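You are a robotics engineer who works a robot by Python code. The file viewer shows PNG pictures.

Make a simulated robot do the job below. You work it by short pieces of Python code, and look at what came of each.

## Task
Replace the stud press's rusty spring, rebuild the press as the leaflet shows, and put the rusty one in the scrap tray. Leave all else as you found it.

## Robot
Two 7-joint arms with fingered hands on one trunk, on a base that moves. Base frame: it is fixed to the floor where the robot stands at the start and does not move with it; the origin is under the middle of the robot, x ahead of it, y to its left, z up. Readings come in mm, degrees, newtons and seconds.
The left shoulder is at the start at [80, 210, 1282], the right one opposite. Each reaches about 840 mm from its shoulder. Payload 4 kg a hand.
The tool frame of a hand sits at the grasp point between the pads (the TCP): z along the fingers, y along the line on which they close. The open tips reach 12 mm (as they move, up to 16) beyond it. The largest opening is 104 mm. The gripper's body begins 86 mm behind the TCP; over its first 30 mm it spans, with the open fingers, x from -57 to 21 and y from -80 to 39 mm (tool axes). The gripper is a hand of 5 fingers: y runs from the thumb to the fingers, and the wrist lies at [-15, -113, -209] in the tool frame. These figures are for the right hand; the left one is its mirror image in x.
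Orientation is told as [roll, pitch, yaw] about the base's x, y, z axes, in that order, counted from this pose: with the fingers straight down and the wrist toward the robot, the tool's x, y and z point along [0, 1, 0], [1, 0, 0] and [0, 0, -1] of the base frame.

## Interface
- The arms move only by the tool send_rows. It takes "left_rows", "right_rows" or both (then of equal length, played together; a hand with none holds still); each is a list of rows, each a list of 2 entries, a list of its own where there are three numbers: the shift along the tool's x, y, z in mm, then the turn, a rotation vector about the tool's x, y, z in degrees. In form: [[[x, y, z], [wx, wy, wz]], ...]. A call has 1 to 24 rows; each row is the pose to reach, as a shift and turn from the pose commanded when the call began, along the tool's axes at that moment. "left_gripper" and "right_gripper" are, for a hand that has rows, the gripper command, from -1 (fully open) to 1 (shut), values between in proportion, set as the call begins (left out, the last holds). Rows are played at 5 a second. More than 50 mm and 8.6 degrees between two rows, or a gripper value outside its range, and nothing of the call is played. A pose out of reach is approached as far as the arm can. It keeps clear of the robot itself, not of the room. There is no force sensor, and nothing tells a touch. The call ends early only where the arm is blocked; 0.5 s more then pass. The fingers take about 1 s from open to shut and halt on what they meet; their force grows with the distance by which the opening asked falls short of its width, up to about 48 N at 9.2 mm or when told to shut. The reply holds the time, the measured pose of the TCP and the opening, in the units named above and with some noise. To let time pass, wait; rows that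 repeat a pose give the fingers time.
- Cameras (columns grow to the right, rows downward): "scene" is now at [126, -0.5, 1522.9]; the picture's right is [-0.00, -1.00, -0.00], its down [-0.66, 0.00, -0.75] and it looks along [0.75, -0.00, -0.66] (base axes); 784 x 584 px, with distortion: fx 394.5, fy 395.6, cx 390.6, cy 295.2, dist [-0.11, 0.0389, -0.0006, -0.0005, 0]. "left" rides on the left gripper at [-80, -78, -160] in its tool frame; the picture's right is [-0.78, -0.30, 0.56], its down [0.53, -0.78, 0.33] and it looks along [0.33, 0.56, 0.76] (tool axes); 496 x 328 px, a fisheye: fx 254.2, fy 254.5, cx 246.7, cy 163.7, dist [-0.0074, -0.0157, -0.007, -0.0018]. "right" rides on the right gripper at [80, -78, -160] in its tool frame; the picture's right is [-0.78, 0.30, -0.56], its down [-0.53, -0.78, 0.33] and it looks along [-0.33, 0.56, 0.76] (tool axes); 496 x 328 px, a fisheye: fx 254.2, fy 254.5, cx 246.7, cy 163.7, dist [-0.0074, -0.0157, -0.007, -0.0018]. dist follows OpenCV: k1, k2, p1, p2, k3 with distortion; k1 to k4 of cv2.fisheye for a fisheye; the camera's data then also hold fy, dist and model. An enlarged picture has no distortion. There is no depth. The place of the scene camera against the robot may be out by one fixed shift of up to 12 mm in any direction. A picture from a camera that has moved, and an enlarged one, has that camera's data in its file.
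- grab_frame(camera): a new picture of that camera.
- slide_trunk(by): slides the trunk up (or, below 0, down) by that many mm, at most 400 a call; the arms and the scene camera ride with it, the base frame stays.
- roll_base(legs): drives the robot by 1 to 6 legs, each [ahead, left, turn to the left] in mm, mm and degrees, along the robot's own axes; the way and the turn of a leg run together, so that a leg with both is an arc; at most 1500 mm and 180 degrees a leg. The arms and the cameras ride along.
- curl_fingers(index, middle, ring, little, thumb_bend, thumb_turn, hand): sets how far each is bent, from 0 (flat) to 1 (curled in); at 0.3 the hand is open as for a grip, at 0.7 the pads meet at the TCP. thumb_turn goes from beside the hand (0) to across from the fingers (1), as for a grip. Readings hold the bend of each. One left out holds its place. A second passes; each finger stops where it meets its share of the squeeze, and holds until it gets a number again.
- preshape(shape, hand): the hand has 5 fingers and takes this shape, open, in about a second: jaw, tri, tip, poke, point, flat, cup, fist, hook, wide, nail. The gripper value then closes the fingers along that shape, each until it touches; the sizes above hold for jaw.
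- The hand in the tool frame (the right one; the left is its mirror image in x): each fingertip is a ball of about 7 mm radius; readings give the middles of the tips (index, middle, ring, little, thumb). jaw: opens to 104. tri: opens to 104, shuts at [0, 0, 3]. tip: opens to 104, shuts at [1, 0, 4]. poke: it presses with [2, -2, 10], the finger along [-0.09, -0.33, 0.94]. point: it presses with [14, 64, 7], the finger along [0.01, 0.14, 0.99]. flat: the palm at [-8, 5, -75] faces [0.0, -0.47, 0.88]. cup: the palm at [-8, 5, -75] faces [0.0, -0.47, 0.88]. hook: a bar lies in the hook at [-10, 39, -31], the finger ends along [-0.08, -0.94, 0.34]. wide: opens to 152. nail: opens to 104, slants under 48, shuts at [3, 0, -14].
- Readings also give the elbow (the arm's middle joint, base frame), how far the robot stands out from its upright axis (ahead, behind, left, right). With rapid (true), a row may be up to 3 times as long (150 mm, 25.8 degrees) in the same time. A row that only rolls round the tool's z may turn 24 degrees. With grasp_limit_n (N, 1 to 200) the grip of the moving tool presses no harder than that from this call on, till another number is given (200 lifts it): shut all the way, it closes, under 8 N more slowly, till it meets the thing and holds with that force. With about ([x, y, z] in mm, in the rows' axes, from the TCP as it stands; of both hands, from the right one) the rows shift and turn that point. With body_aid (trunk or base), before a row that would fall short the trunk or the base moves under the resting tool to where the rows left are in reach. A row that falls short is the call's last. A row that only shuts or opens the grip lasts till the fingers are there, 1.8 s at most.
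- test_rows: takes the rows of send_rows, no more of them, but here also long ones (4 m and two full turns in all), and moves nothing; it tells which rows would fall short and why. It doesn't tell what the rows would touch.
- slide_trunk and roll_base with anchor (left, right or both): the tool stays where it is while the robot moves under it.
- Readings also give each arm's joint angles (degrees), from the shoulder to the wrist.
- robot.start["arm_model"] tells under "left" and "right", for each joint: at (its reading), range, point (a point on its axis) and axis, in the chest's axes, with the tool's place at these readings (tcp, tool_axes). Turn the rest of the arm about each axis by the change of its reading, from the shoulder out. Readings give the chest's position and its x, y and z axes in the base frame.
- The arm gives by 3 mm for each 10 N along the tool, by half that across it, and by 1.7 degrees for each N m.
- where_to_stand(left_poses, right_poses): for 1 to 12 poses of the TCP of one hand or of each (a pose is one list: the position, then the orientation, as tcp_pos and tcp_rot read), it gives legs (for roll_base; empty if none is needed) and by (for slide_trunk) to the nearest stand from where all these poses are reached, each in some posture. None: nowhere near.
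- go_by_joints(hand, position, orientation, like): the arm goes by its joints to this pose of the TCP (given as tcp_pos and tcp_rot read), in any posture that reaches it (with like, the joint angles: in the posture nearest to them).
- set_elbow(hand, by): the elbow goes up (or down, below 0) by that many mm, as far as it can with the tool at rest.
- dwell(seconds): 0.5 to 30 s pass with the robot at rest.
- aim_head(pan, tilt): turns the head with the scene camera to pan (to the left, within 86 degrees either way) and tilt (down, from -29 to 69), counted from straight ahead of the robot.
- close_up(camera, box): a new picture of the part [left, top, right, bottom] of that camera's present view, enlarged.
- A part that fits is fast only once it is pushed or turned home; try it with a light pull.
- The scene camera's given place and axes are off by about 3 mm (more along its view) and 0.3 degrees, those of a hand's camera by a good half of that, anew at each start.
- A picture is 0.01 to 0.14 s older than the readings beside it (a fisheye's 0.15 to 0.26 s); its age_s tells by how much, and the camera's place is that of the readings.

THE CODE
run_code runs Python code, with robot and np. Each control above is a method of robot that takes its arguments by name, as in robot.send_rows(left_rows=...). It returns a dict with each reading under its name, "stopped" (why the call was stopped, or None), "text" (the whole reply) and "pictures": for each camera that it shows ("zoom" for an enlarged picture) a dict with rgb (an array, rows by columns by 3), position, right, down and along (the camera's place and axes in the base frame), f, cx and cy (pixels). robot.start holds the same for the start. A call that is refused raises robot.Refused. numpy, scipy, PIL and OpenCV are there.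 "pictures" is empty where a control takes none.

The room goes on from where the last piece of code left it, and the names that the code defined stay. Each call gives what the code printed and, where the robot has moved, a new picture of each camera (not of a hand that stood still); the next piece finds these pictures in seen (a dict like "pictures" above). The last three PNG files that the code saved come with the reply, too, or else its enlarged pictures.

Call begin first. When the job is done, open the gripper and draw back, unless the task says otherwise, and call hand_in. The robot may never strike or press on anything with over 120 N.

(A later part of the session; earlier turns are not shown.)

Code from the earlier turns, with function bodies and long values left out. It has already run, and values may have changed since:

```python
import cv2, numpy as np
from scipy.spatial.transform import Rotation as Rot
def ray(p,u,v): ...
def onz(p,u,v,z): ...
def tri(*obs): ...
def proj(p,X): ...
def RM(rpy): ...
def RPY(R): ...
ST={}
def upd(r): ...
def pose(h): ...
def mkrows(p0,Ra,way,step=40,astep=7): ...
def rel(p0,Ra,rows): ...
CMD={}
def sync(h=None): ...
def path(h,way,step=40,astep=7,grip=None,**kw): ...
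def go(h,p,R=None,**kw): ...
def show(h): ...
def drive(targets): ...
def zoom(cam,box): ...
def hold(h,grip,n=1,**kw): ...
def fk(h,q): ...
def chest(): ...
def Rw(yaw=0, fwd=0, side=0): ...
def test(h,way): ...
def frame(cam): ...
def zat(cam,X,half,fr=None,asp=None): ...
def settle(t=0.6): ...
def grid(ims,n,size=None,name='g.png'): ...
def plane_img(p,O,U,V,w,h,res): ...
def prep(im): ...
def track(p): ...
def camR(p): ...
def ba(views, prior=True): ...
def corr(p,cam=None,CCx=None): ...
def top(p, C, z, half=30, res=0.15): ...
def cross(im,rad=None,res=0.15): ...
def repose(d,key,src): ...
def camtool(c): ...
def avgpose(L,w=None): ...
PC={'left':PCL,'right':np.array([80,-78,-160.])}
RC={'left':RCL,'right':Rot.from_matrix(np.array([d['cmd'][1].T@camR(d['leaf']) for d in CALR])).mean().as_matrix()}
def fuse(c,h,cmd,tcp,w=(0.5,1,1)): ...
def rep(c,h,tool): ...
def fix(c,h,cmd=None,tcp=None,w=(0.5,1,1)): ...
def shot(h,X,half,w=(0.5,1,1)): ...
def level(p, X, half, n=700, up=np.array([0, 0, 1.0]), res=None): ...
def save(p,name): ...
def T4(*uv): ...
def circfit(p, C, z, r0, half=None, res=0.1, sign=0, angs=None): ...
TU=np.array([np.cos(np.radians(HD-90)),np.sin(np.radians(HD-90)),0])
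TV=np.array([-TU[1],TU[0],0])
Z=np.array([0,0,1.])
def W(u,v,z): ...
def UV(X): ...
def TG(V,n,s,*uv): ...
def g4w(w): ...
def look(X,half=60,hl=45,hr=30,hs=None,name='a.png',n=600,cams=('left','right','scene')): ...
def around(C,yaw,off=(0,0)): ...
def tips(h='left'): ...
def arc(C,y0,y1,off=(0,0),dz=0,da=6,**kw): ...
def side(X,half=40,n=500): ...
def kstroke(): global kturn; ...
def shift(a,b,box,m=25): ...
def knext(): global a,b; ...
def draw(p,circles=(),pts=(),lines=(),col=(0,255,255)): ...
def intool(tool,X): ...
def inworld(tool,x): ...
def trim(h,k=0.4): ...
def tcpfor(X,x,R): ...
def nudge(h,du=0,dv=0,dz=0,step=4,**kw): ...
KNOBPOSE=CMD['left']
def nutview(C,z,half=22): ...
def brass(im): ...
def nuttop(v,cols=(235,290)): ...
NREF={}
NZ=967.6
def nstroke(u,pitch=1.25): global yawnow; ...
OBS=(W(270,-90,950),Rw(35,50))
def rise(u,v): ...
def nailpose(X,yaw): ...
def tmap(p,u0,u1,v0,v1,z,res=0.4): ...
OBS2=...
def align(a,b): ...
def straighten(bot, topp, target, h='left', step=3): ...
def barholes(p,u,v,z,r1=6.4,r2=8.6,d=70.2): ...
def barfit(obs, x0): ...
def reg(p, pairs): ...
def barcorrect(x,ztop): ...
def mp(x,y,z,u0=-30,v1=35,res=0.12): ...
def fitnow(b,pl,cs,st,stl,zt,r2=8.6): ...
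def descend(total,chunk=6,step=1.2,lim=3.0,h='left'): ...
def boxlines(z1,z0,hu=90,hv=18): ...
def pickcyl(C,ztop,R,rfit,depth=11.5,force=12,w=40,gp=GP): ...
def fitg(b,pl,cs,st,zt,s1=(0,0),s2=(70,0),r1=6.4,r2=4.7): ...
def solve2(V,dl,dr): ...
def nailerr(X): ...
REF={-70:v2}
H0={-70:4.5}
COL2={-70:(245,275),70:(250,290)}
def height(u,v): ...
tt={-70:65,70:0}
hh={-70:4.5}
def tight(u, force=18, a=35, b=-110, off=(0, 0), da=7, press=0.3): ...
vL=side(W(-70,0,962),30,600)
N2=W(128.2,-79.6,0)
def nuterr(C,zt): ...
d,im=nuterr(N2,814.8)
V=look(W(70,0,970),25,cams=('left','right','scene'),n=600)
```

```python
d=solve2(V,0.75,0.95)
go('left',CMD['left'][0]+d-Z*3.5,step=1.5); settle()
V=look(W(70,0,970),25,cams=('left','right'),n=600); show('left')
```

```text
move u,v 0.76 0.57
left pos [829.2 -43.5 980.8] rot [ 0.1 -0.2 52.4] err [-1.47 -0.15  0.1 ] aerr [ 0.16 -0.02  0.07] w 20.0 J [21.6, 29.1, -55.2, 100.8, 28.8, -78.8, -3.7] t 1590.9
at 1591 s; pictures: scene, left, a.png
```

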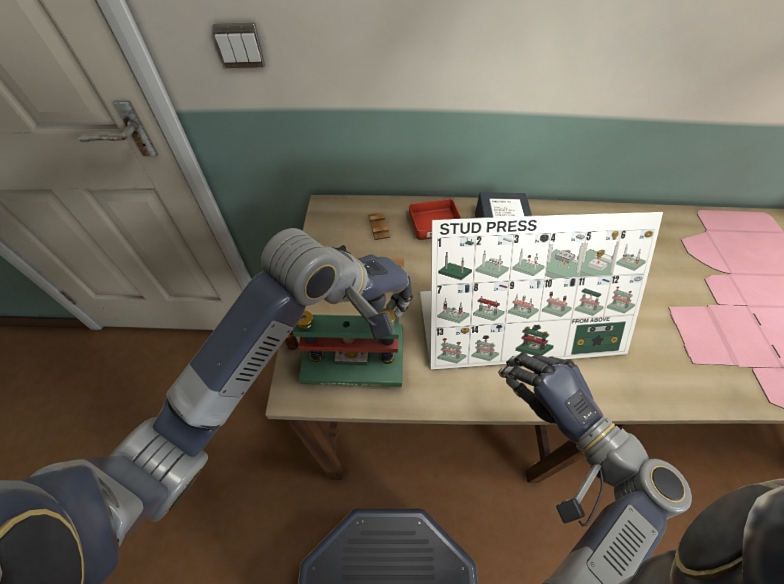

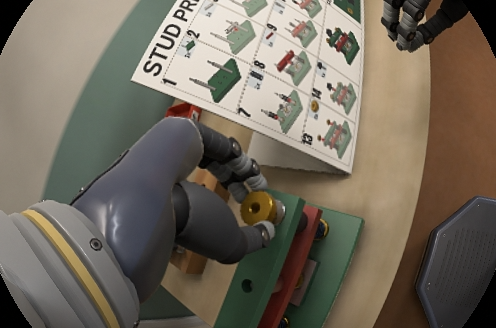

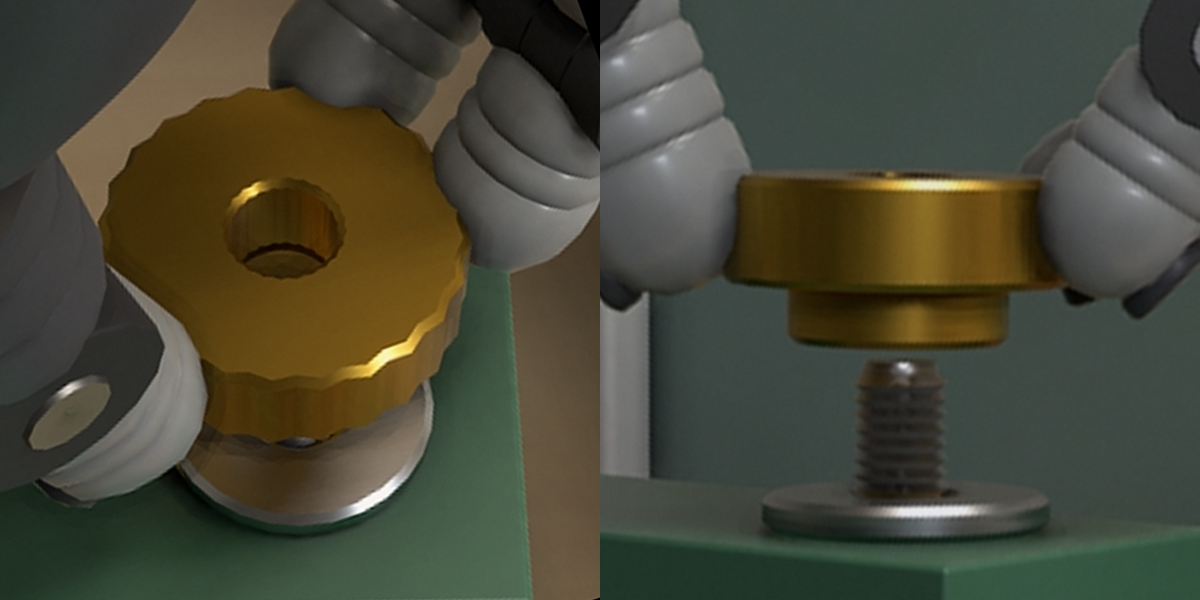

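```python
d=solve2(V,0.7,0.2)
go('left',CMD['left'][0]+d-Z*0.3,step=1); settle()
V0=look(W(70,0,965),25,cams=('left','right'),n=600); show('left')
nudge('left',dz=-4.5,step=0.8); settle()
V=look(W(70,0,965),25,cams=('left','right'),n=600); show('left')
grid(V0+V,2,None,'a.png')
```

```text
move u,v 0.69 -0.51
left pos [831.5 -43.3 980.4] rot [ 0.1 -0.2 52.3] err [ 0.08  0.46 -0.  ] aerr [ 0.16 -0.02 -0.03] w 20.0 J [21.4, 29.1, -55.2, 100.7, 28.7, -78.6, -3.6] t 1592.0
left pos [830.7 -43.8 976.2] rot [ 0.1 -0.2 52.3] err [-0.72 -0.04  0.3 ] aerr [ 0.16 -0.02 -0.03] w 20.0 J [21.8, 28.4, -55.5, 100.5, 28.3, -78.1, -4.1] t 1594.2
at 1594 s; pictures: scene, left, a.png
```

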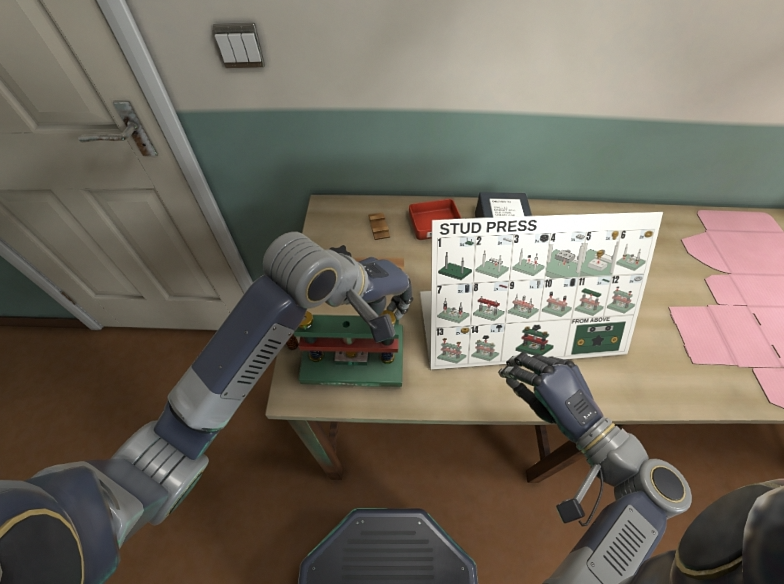

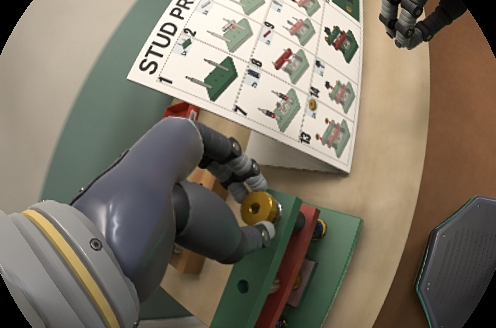

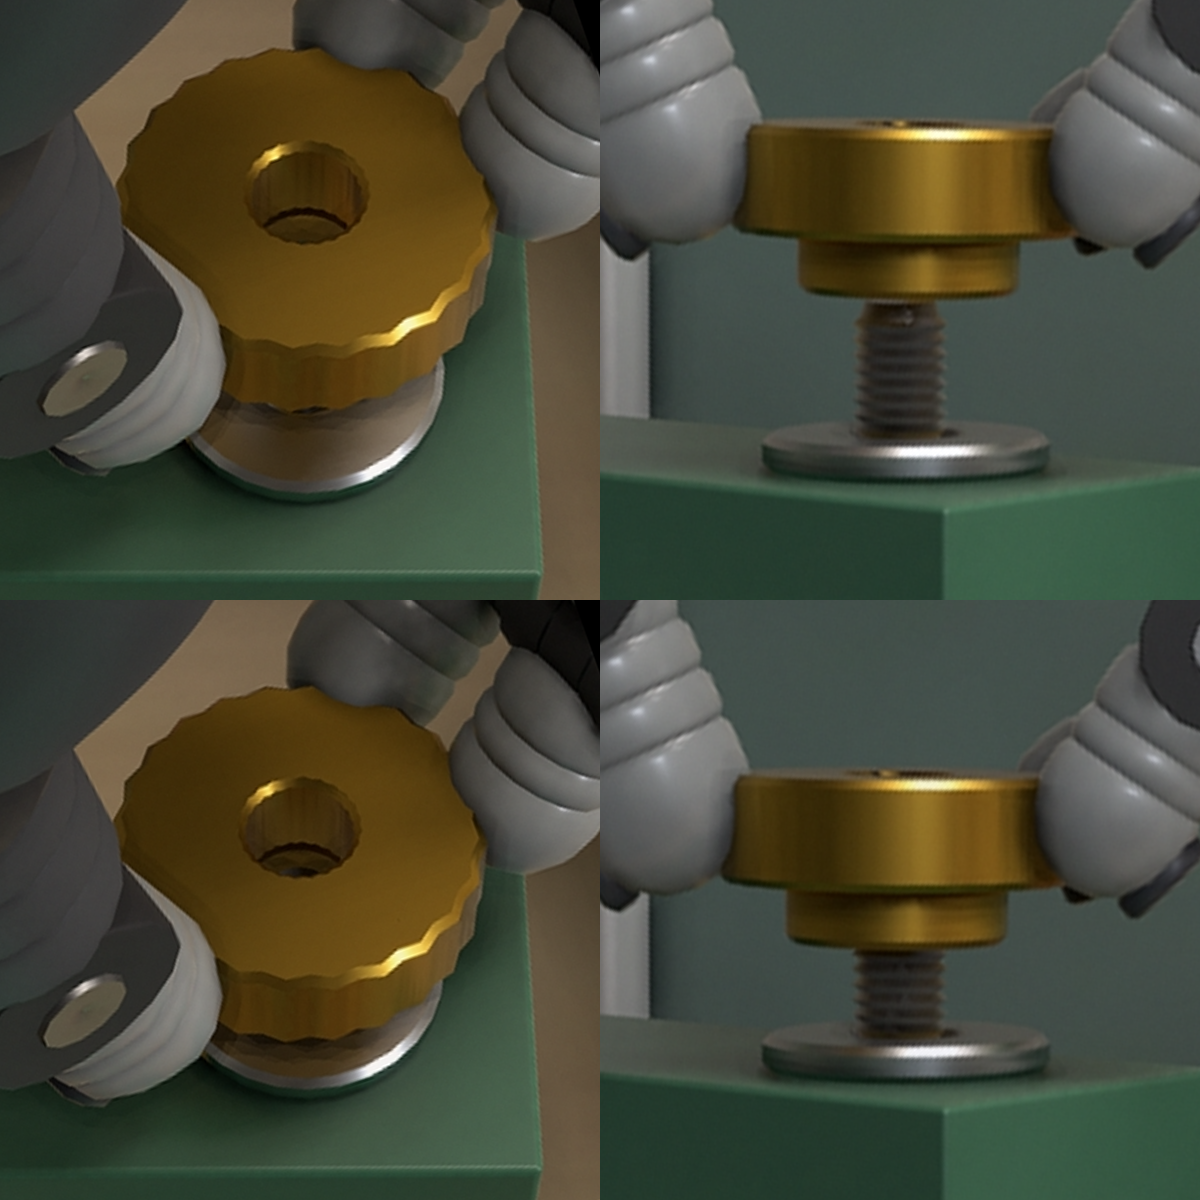

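```python
nudge('left',dz=-3.5,step=0.8); settle(); show('left')
va=side(W(70,0,962),30,440)
C=W(70,0,CMD['left'][0][2]); off=(CMD['left'][1].T@(CMD['left'][0]-C))[:2]; print('off',off,C[2])
hold('left',1,2,grasp_limit_n=18)
arc(C,-45,-110,off,dz=-0.3,da=5); settle(); show('left'); print(tips())
v0=side(W(70,0,962),30,440)
hold('left',g4w(42),3)
zc=CMD['left'][0][2]
arc(W(70,0,zc),-110,35,(0,0),da=8); settle(); v2=side(W(70,0,962),30,440); show('left')
pl=shot('left',W(70,0,973),32)
grid([va,v0,v2,level(pl,W(70,0,970),30,440)],4,None,'a.png')
```

```text
left pos [831.2 -43.9 974.6] rot [ 0.1 -0.3 52.4] err [-0.22 -0.14  2.2 ] aerr [ 0.24 -0.08  0.07] w 20.3 J [21.9, 28.0, -55.6, 100.1, 28.1, -77.5, -4.4] t 1596.3
off [-0.92  0.26] 972.4026229392302
left pos [831.4 -44.1 974.2] rot [  0.   -0.1 -12.7] err [0.82 0.26 2.1 ] aerr [-0.02 -0.1   0.  ] w 19.4 J [15.1, 48.6, -53.9, 71.5, 73.7, -90.7, -70.7] t 1600.4
[[-8.7, 17.1, 4.1], [8.2, 16.7, 4.1], [-0.1, -19.2, 3.3]]
left pos [830.6 -42.9 971.7] rot [  0.3   0.  132.2] err [ 0.07  0.51 -0.4 ] aerr [-0.2   0.22 -0.1 ] w 42.3 J [-11.2, 34.0, -46.5, 88.6, -14.0, -110.8, 81.4] t 1607.2
at 1607 s; pictures: scene, left, a.png
```

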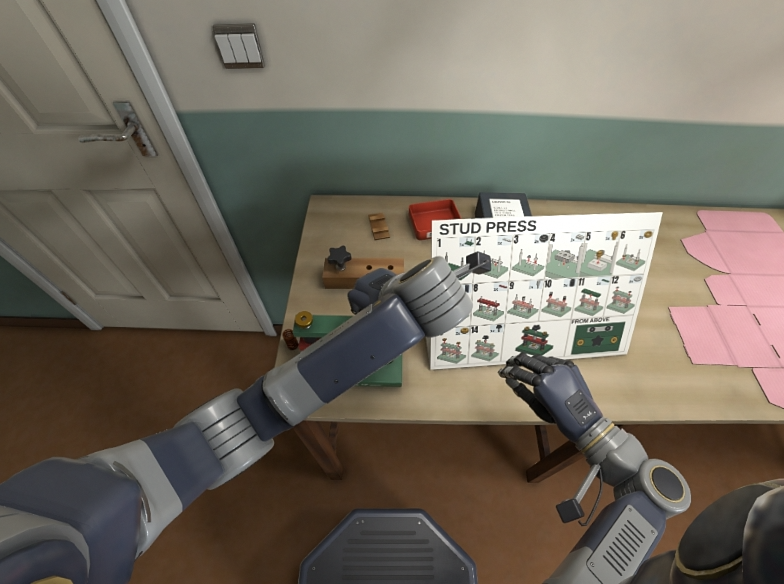

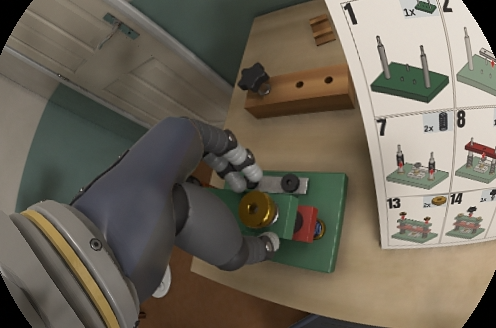

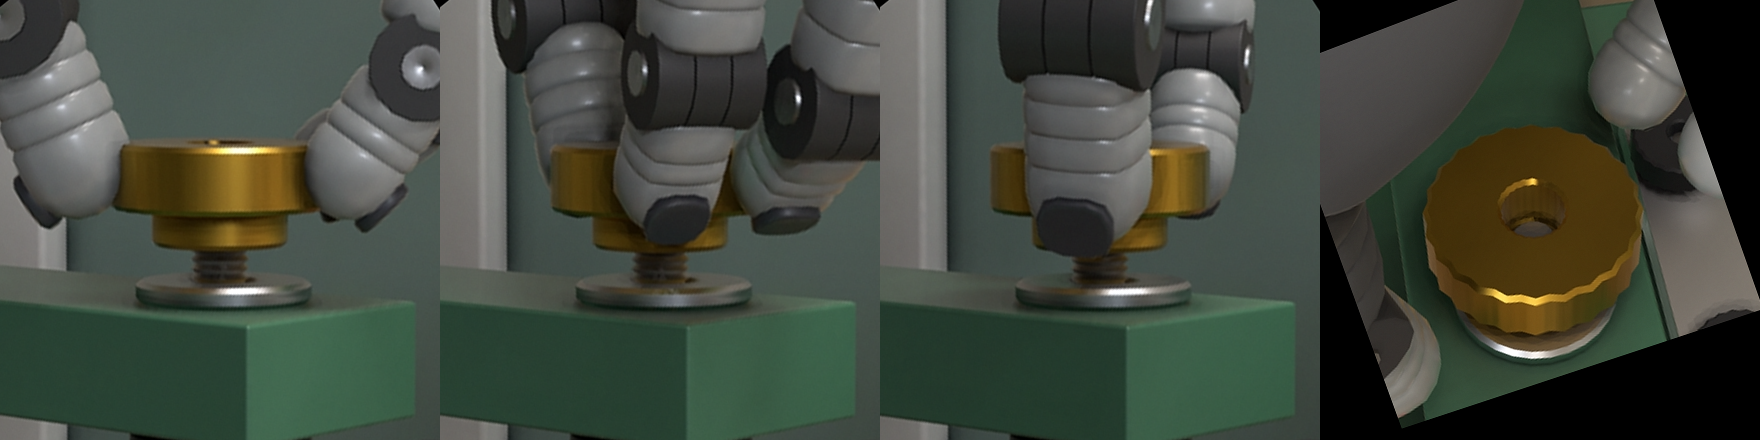

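```python
REF[70]=v2; H0[70]=4.5; COL2[70]=(285,312); tt[70]=65; hh[70]=4.5
print(height(70,v2), rise(70,v2))
vs=[]
for i in range(9):
    h0=hh[70]; vs.append(tight(70))
    if h0-hh[70]<0.25 or hh[70]<0.1: break
grid(vs[-8:],4,None,'a.png')
```

```text
4.5 5.075808615907317
210 h 3.93 w 20.0 err [-1.3 -2.  -1.1] aerr [-0.2   0.04 -0.2 ] [[-8.8, 15.7, 4.4], [9.7, 17.8, 4.5], [0.1, -19.6, 3.3]]
355 h 3.42 w 19.1 err [1.4 0.3 1.1] aerr [ 0.13 -0.34 -0.2 ] [[-8.9, 15.4, 4.4], [9.9, 17.0, 4.4], [0.1, -19.7, 3.0]]
500 h 2.83 w 20.5 err [ 0.8 -0.5 -0.6] aerr [-0.11 -0.49  0.  ] [[-9.1, 15.7, 3.2], [8.6, 16.2, 4.5], [-2.1, -19.6, 2.1]]
645 h 2.46 w 20.3 err [ 1.1 -0.2  0.9] aerr [ 0.05 -0.22 -0.1 ] [[-9.2, 17.4, 4.0], [8.2, 16.4, 4.2], [-0.1, -19.0, 3.0]]
790 h 1.94 w 19.3 err [ 0.8 -2.  -0.8] aerr [-0.14 -0.17 -0.4 ] [[-10.0, 16.5, 3.2], [9.1, 17.6, 3.5], [-1.2, -19.9, 3.1]]
935 h 1.32 w 21.7 err [-0.3 -1.1  1.2] aerr [ 0.13 -0.34 -0.2 ] [[-9.2, 17.1, 2.5], [8.9, 17.6, 2.8], [-0.3, -19.3, 3.6]]
1080 h 0.75 w 20.4 err [-0.1  0.5 -0. ] aerr [ 0.08 -0.53 -0.1 ] [[-8.4, 17.2, 3.8], [9.3, 17.5, 4.2], [-0.3, -20.2, 3.4]]
1225 h 0.36 w 20.7 err [-0.2 -0.1  0.3] aerr [-0.07 -0.29 -0.2 ] [[-8.8, 15.6, 4.0], [9.0, 17.6, 3.3], [-1.0, -19.8, 3.7]]
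1370 h -0.09 w 20.5 err [-0.6 -0.6 -0.3] aerr [ 0.08 -0.12 -0.2 ] [[-9.3, 16.6, 4.2], [8.7, 16.9, 4.2], [-0.4, -20.3, 3.3]]
at 1735 s; pictures: scene, left, a.png
```

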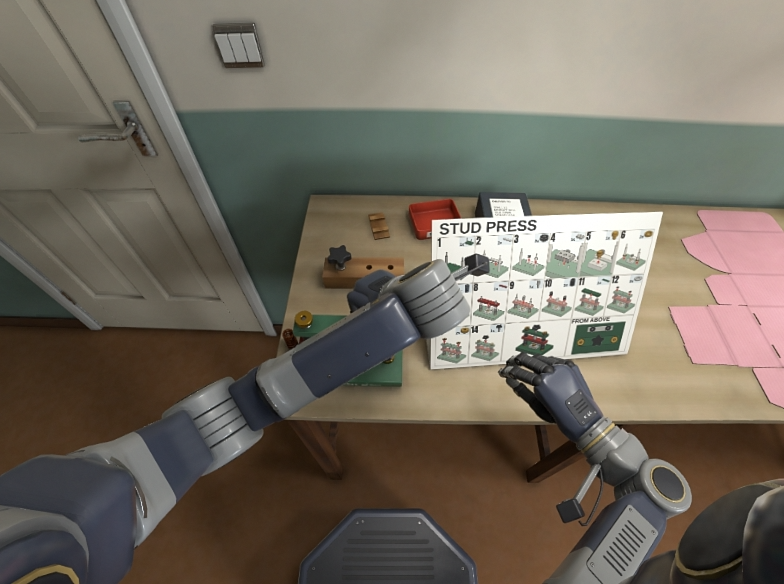

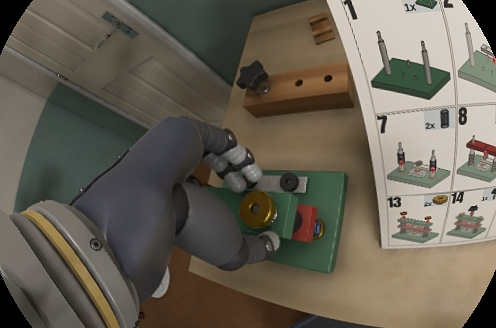

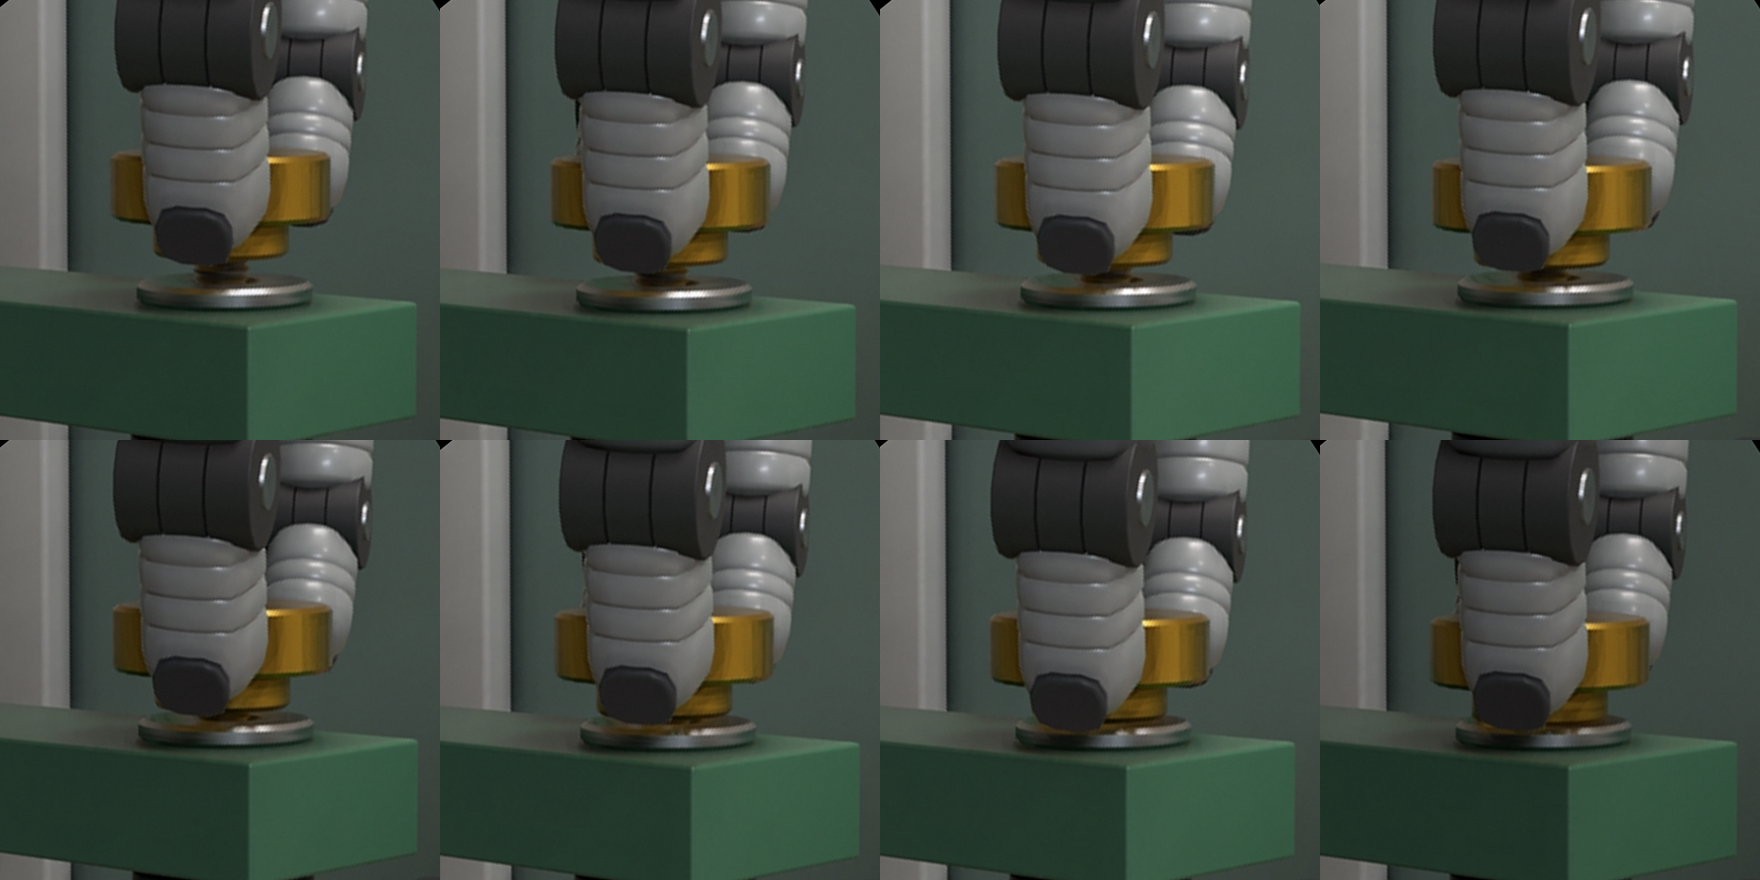

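```python
def knurl(u,zt=968.3):
    p=shot('left',W(u,0,zt),30); cf=circfit(p,W(u,0,0),zt,4.8)
    th=np.radians(np.arange(0,360,1.0)); rr=np.arange(13.0,15.4,0.1)
    X=np.stack([cf[0]+np.outer(np.cos(th),rr),cf[1]+np.outer(np.sin(th),rr),np.full((len(th),len(rr)),zt)],-1)
    q=proj(p,X.reshape(-1,3)).astype(np.float32).reshape(len(th),len(rr),2)
    im=cv2.remap(p['rgb'].astype(np.float32),q[...,0],q[...,1],cv2.INTER_LINEAR)
    return im,top(p,cf,zt,20,0.11)
go('left',*around(W(70,0,NZ),35),step=2); hold('left',1,4,grasp_limit_n=20)
ims=[]; y=35
def rep(y):
    e=pose('left')[0]-CMD['left'][0]; ae=np.degrees(Rot.from_matrix(pose('left')[1]@CMD['left'][1].T).as_rotvec())
    print(y,'w',ST['left_grip_width'],'err',e.round(1),'aerr',ae.round(2),tips()); return e,ae
for y1 in (-15,-35,-50,-65,-80,-95,-110):
    arc(W(70,0,NZ-0.3),y,y1,da=5); y=y1; settle(0.5); e,ae=rep(y); ims.append(knurl(70)[1])
    if abs(tips()[2][0])>4 or np.linalg.norm(e[:2])>3.5: break
grid(ims,4,None,'a.png')
```

```text
-15 w 19.3 err [-0.7  0.4 -0.3] aerr [-0.13 -0.19  0.2 ] [[-9.3, 16.8, 4.6], [8.8, 17.2, 4.2], [0.2, -20.9, 2.8]]
Traceback (most recent call last):
  File "code158", line 14, in <module>
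    arc(W(70,0,NZ-0.3),y,y1,da=5); y=y1; settle(0.5); e,ae=rep(y); ims.append(knurl(70)[1])
                                                                              ~~~~~^^^^
  File "code158", line 2, in knurl
    p=shot('left',W(u,0,zt),30); cf=circfit(p,W(u,0,0),zt,4.8)
  File "code21", line 21, in shot
    def shot(h,X,half,w=(0.5,1,1)): return fix(zat(h,X,half),h,w=w)
                                           ~~~^^^^^^^^^^^^^^^^^^^^^
  File "code21", line 20, in fix
    tool=fuse(c,h,cmd or CMD[h],tcp or pose(h),w); q=corr(rep(c,h,tool),h); q['tool']=tool; q['cam']=h; return q
                                                          ~~~^^^^^^^^^^
TypeError: rep() takes 1 positional argument but 3 were given
at 1741 s; pictures: scene, left, 2197_zoom.png
```

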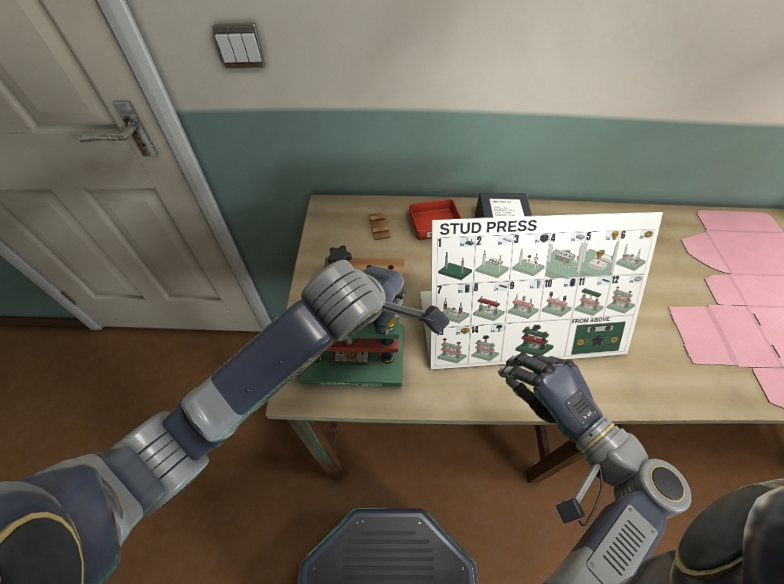

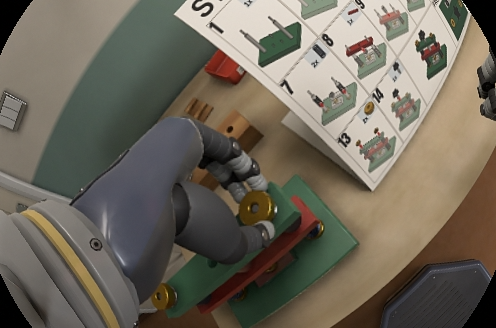

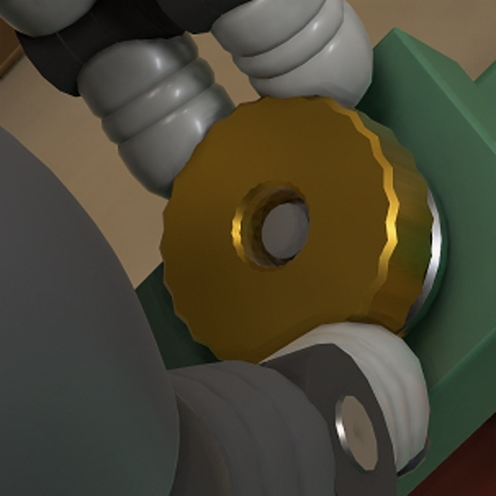

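```python
report=rep
def rep(c,h,tool):
    c=dict(c); c['position']=tool[0]+tool[1]@PC[h]; c['right'],c['down'],c['along']=(tool[1]@RC[h]).T; return c
def handview(): return robot.close_up(camera='left',box=[228,178,288,238])['pictures']['zoom']['rgb']
ims=[handview()]; y=-15
for y1 in (-35,-50,-65,-80,-95,-110):
    arc(W(70,0,NZ-0.3),y,y1,da=5); y=y1; settle(0.5); e,ae=report(y); ims.append(handview())
    if abs(tips()[2][0])>4 or np.linalg.norm(e[:2])>3.5: break
grid(ims,4,None,'a.png')
```

```text
-35 w 19.5 err [-0.6  0.5 -0.4] aerr [-0.13 -0.04  0.3 ] [[-8.1, 17.5, 3.6], [8.4, 15.6, 3.9], [-0.7, -20.4, 3.3]]
-50 w 19.6 err [-0.8  0.4 -0.4] aerr [-0.14 -0.01  0.2 ] [[-8.1, 17.5, 3.6], [8.4, 15.6, 3.9], [-0.7, -20.4, 3.3]]
-65 w 19.6 err [-1.   0.7 -0.5] aerr [0.03 0.14 0.3 ] [[-9.8, 17.3, 4.0], [8.3, 16.8, 3.8], [-0.7, -20.4, 3.3]]
-80 w 19.6 err [-1.1  0.4 -0.3] aerr [-0.13  0.07  0.1 ] [[-9.8, 17.3, 4.0], [9.4, 16.7, 3.8], [-0.9, -19.7, 3.0]]
-95 w 19.6 err [-0.2  0.5  0.1] aerr [-0.1 -0.1  0.6] [[-9.8, 17.3, 4.0], [9.4, 16.7, 3.8], [-1.6, -19.4, 3.3]]
-110 w 17.2 err [ 2.9  4.1 -0.5] aerr [ 0.08 -0.12 -0.1 ] [[-9.8, 17.3, 4.0], [9.0, 12.1, 2.0], [11.0, -14.2, 0.8]]
at 1750 s; pictures: scene, left, a.png
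```

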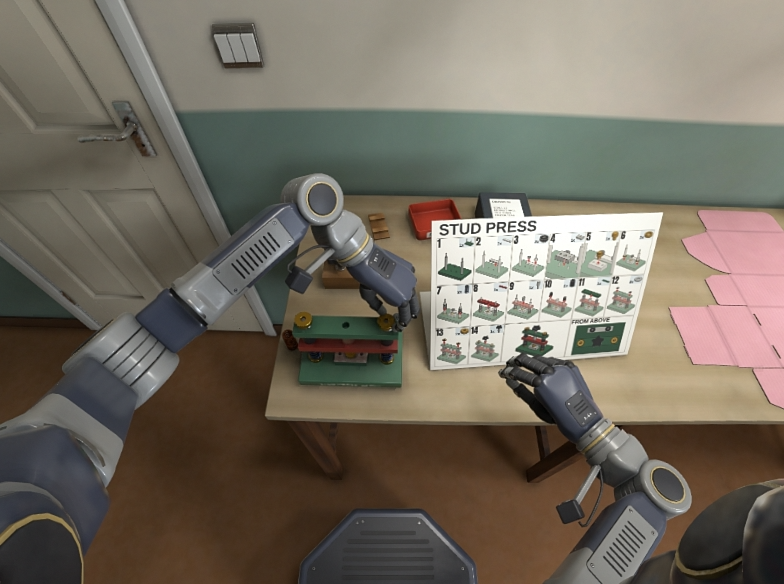

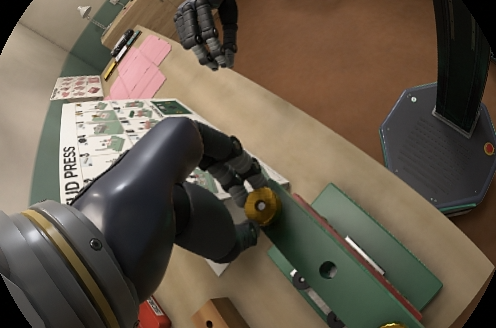

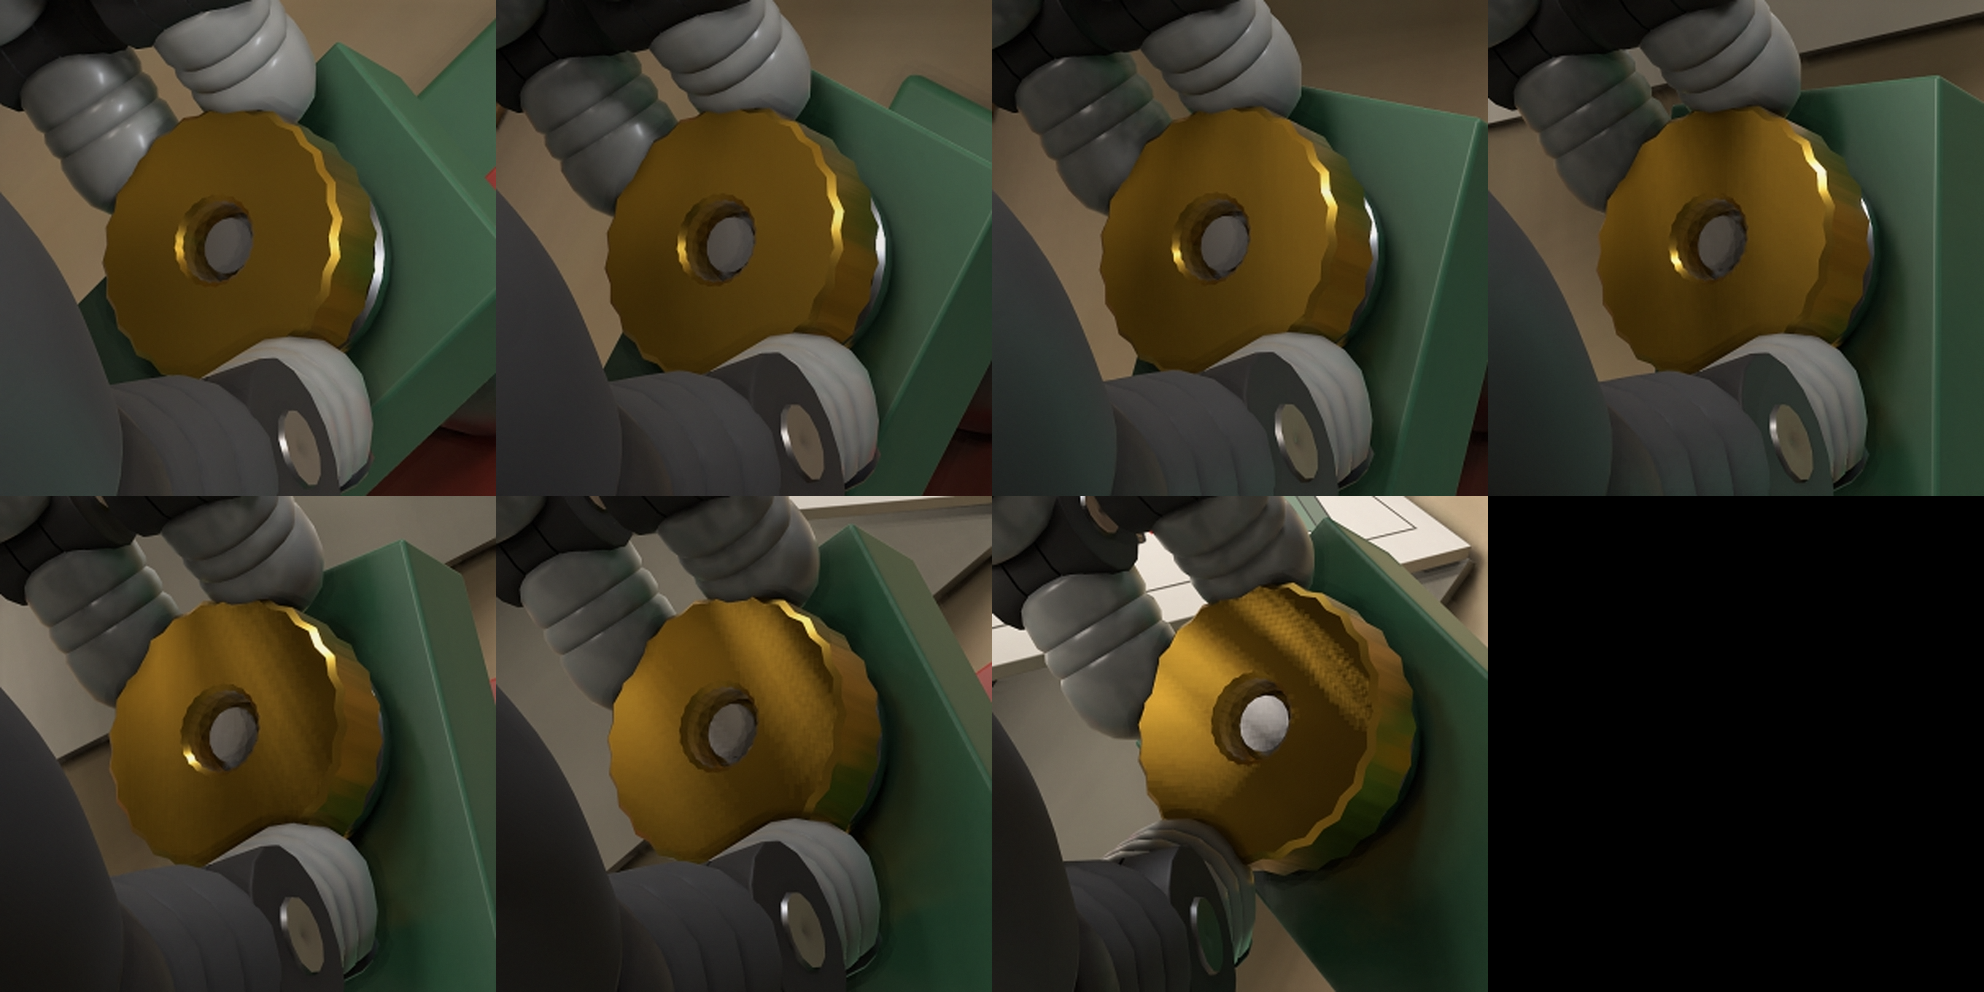

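```python
hold('left',g4w(42),4)
arc(W(70,0,NZ),-110,35,da=8); settle()
v=side(W(70,0,962),30,440); print('h',height(70,v),'rise vs original',rise(70,v))
def confirm(u,y0=35,dy=10,force=28):
    go('left',*around(W(u,0,NZ),y0),step=2); settle(0.5); a=handview()
    hold('left',1,4,grasp_limit_n=force); b=handview(); report(y0)
    arc(W(u,0,NZ-0.2),y0,y0-dy,da=2); settle(0.5); report(y0-dy); c=handview()
    hold('left',g4w(42),3); arc(W(u,0,NZ),y0-dy,y0,da=5); settle(0.5); d=handview()
    return [a,b,c,d]
ims=confirm(70)
v3=side(W(70,0,962),30,440); print('h',height(70,v3),'rise vs original',rise(70,v3))
grid(ims,4,None,'a.png'); grid([NREF[70],v,v3],3,None,'b.png')
```

```text
h -0.4017883480155753 rise vs original 0.17604095277874487
35 w 19.2 err [ 0.1 -0.3 -2. ] aerr [-0.29 -0.13 -0.1 ] [[-7.9, 16.1, 3.9], [11.0, 17.1, 4.2], [0.1, -19.6, 3.1]]
25 w 18.7 err [-0.3  0.3 -0.6] aerr [-0.31 -0.08  0.2 ] [[-9.0, 17.0, 3.9], [9.9, 15.7, 4.1], [-2.3, -19.8, 3.0]]
h -0.3817026016388345 rise vs original 0.20151905233622616
at 1765 s; pictures: scene, left, a.png, b.png
```

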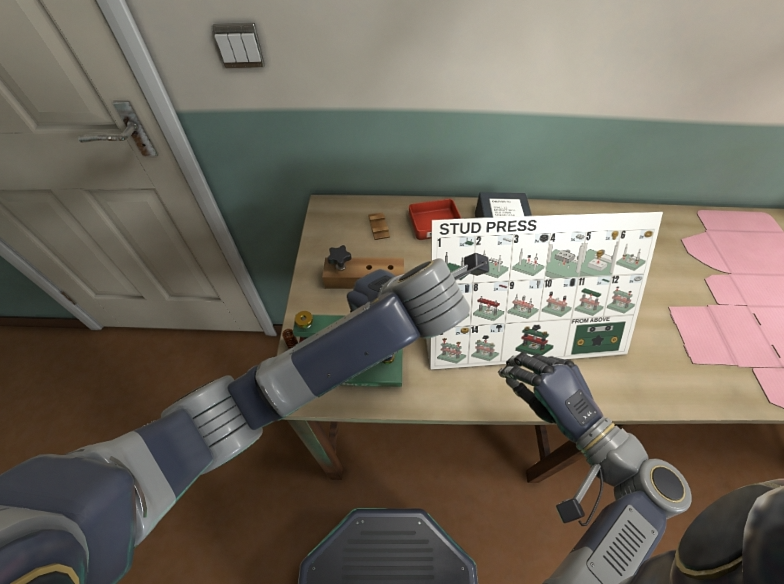

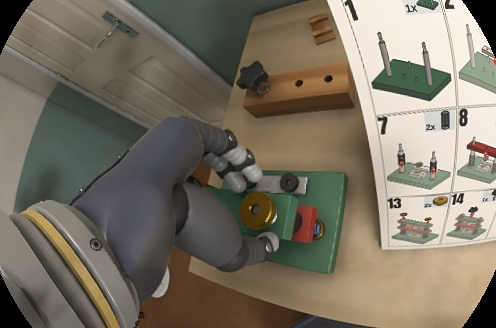

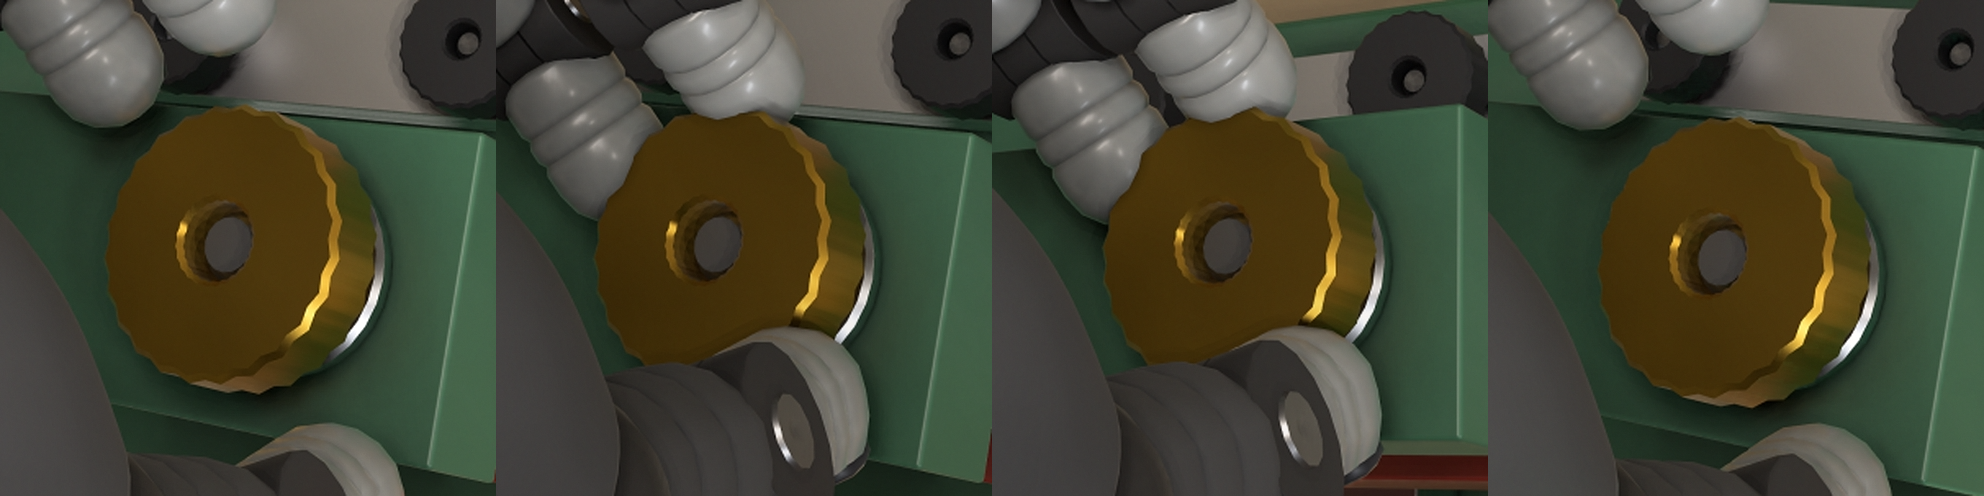

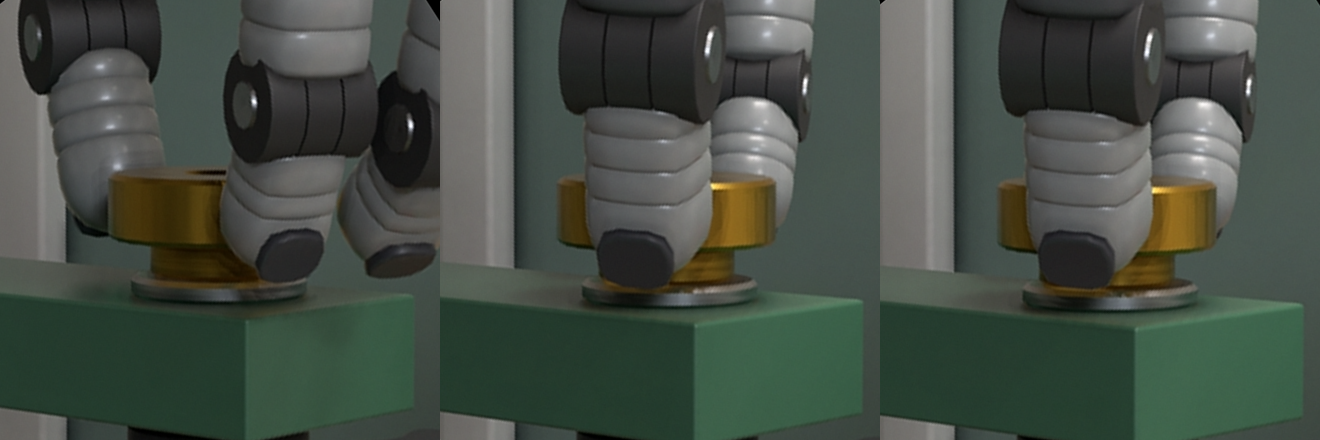

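```python
nudge('left',dz=40,step=10)
path('left',[around(W(-70,0,NZ+40),35),around(W(-70,0,NZ+15),35)],step=20); settle(); trim('left')
go('left',*around(W(-70,0,NZ),35),step=5)
ims=confirm(-70)
v3=side(W(-70,0,962),30,440); print('h',height(-70,v3))
grid(ims,4,None,'a.png'); grid([NREF[-70],v3],2,None,'b.png')
```

```text
35 w 19.5 err [ 1.  -0.3  0.6] aerr [ 0.06 -0.22  0.1 ] [[-8.6, 15.3, 3.9], [8.8, 16.9, 3.2], [-0.2, -19.7, 2.0]]
25 w 20.0 err [-1.   0.2  0.8] aerr [-0.14  0.03  0.3 ] [[-8.9, 16.3, 3.9], [7.5, 16.4, 2.8], [-1.8, -18.6, 2.0]]
h -0.4478719444256489
at 1778 s; pictures: scene, left, a.png, b.png
```

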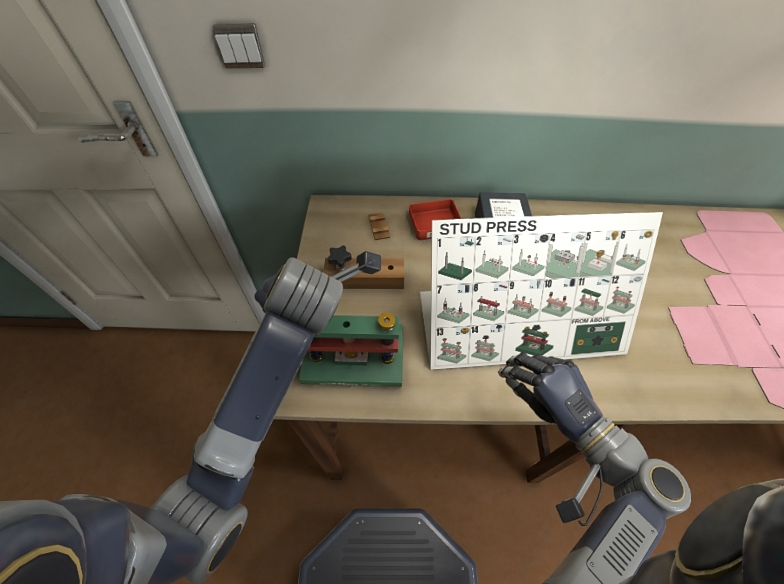

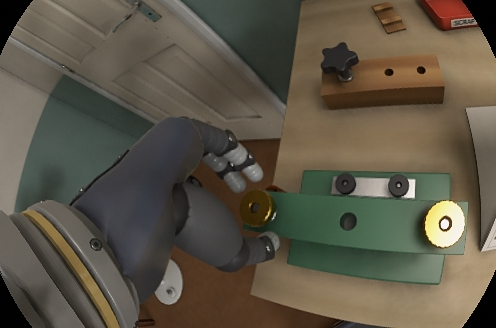

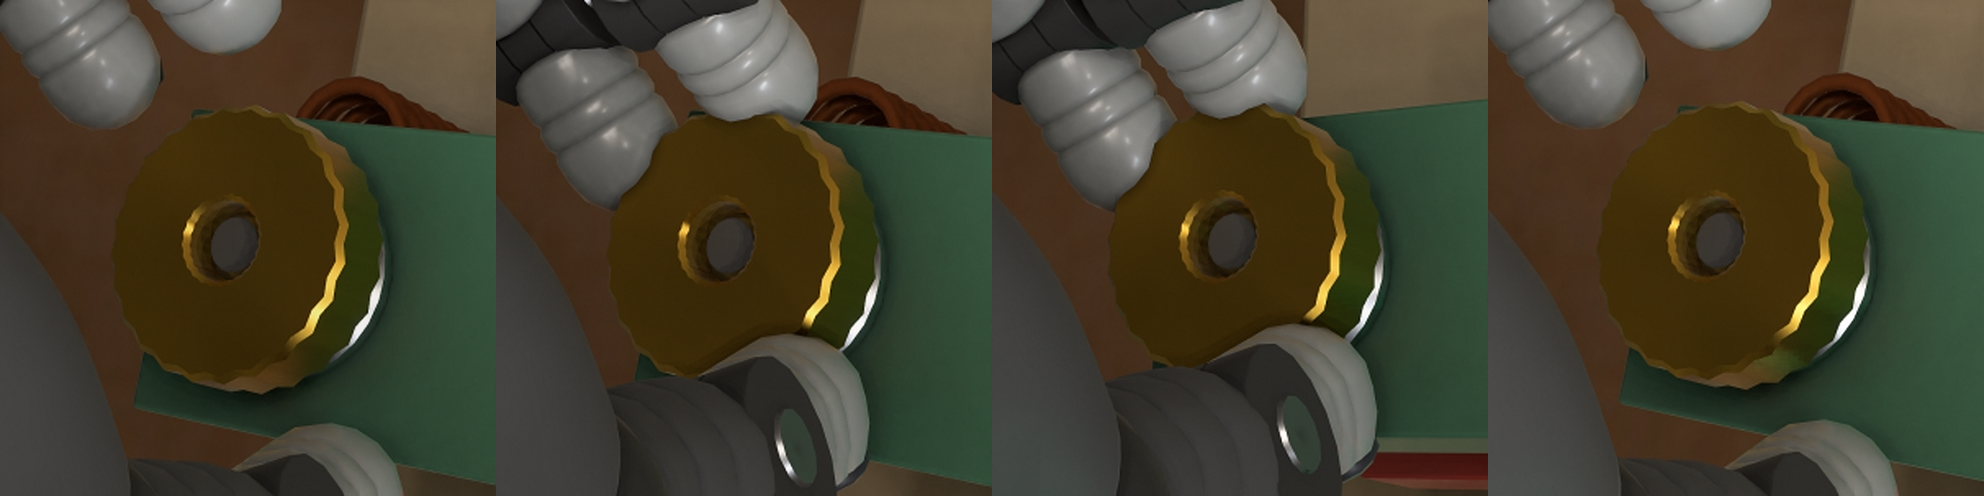

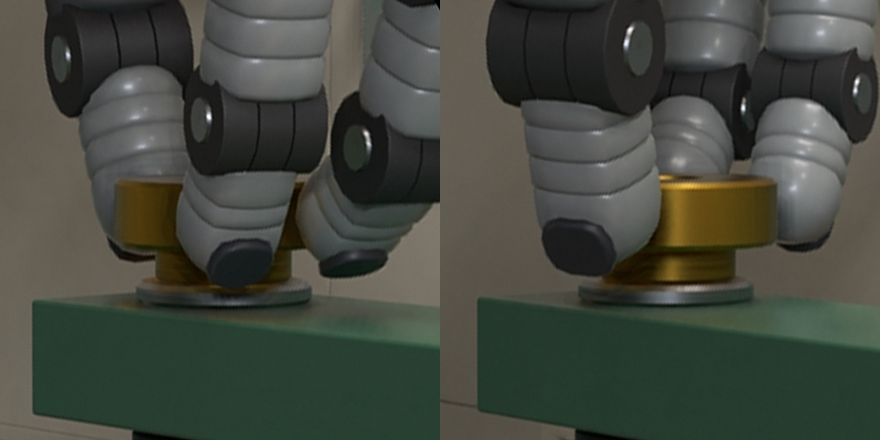

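```python
nudge('left',dz=45,step=10); hold('left',g4w(68),2)
kp,kR=KNOBPOSE
path('left',[(W(-50,120,1015),Rw(0)),(kp+Z*100,kR),(kp+Z*28,kR)],step=20); settle(); trim('left'); show('left'); print(tips())
KC=W(-40,210.7,0)
p=shot('left',KC+Z*888,50); print('tool',UV(p['tool'][0]))
im=cross(top(p,KC,890,40,0.1),[17,25],0.1); save(im,'b.png')
V=look(KC+Z*880,50,cams=('left','right','scene'))
```

```text
left pos [695.  155.5 914. ] rot [ 0.2  0.  77.3] err [0.25 0.45 0.49] aerr [ 0.03  0.15 -0.02] w 66.8 J [5.5, 46.3, -26.0, 49.2, 23.7, -55.5, -8.7] t 1785.2
[[-9.3, 42.5, 3.6], [9.1, 41.2, 4.2], [0.5, -42.4, 2.5]]
tool [-39.76 214.78 913.69]
at 1785 s; pictures: scene, left, b.png, a.png
```

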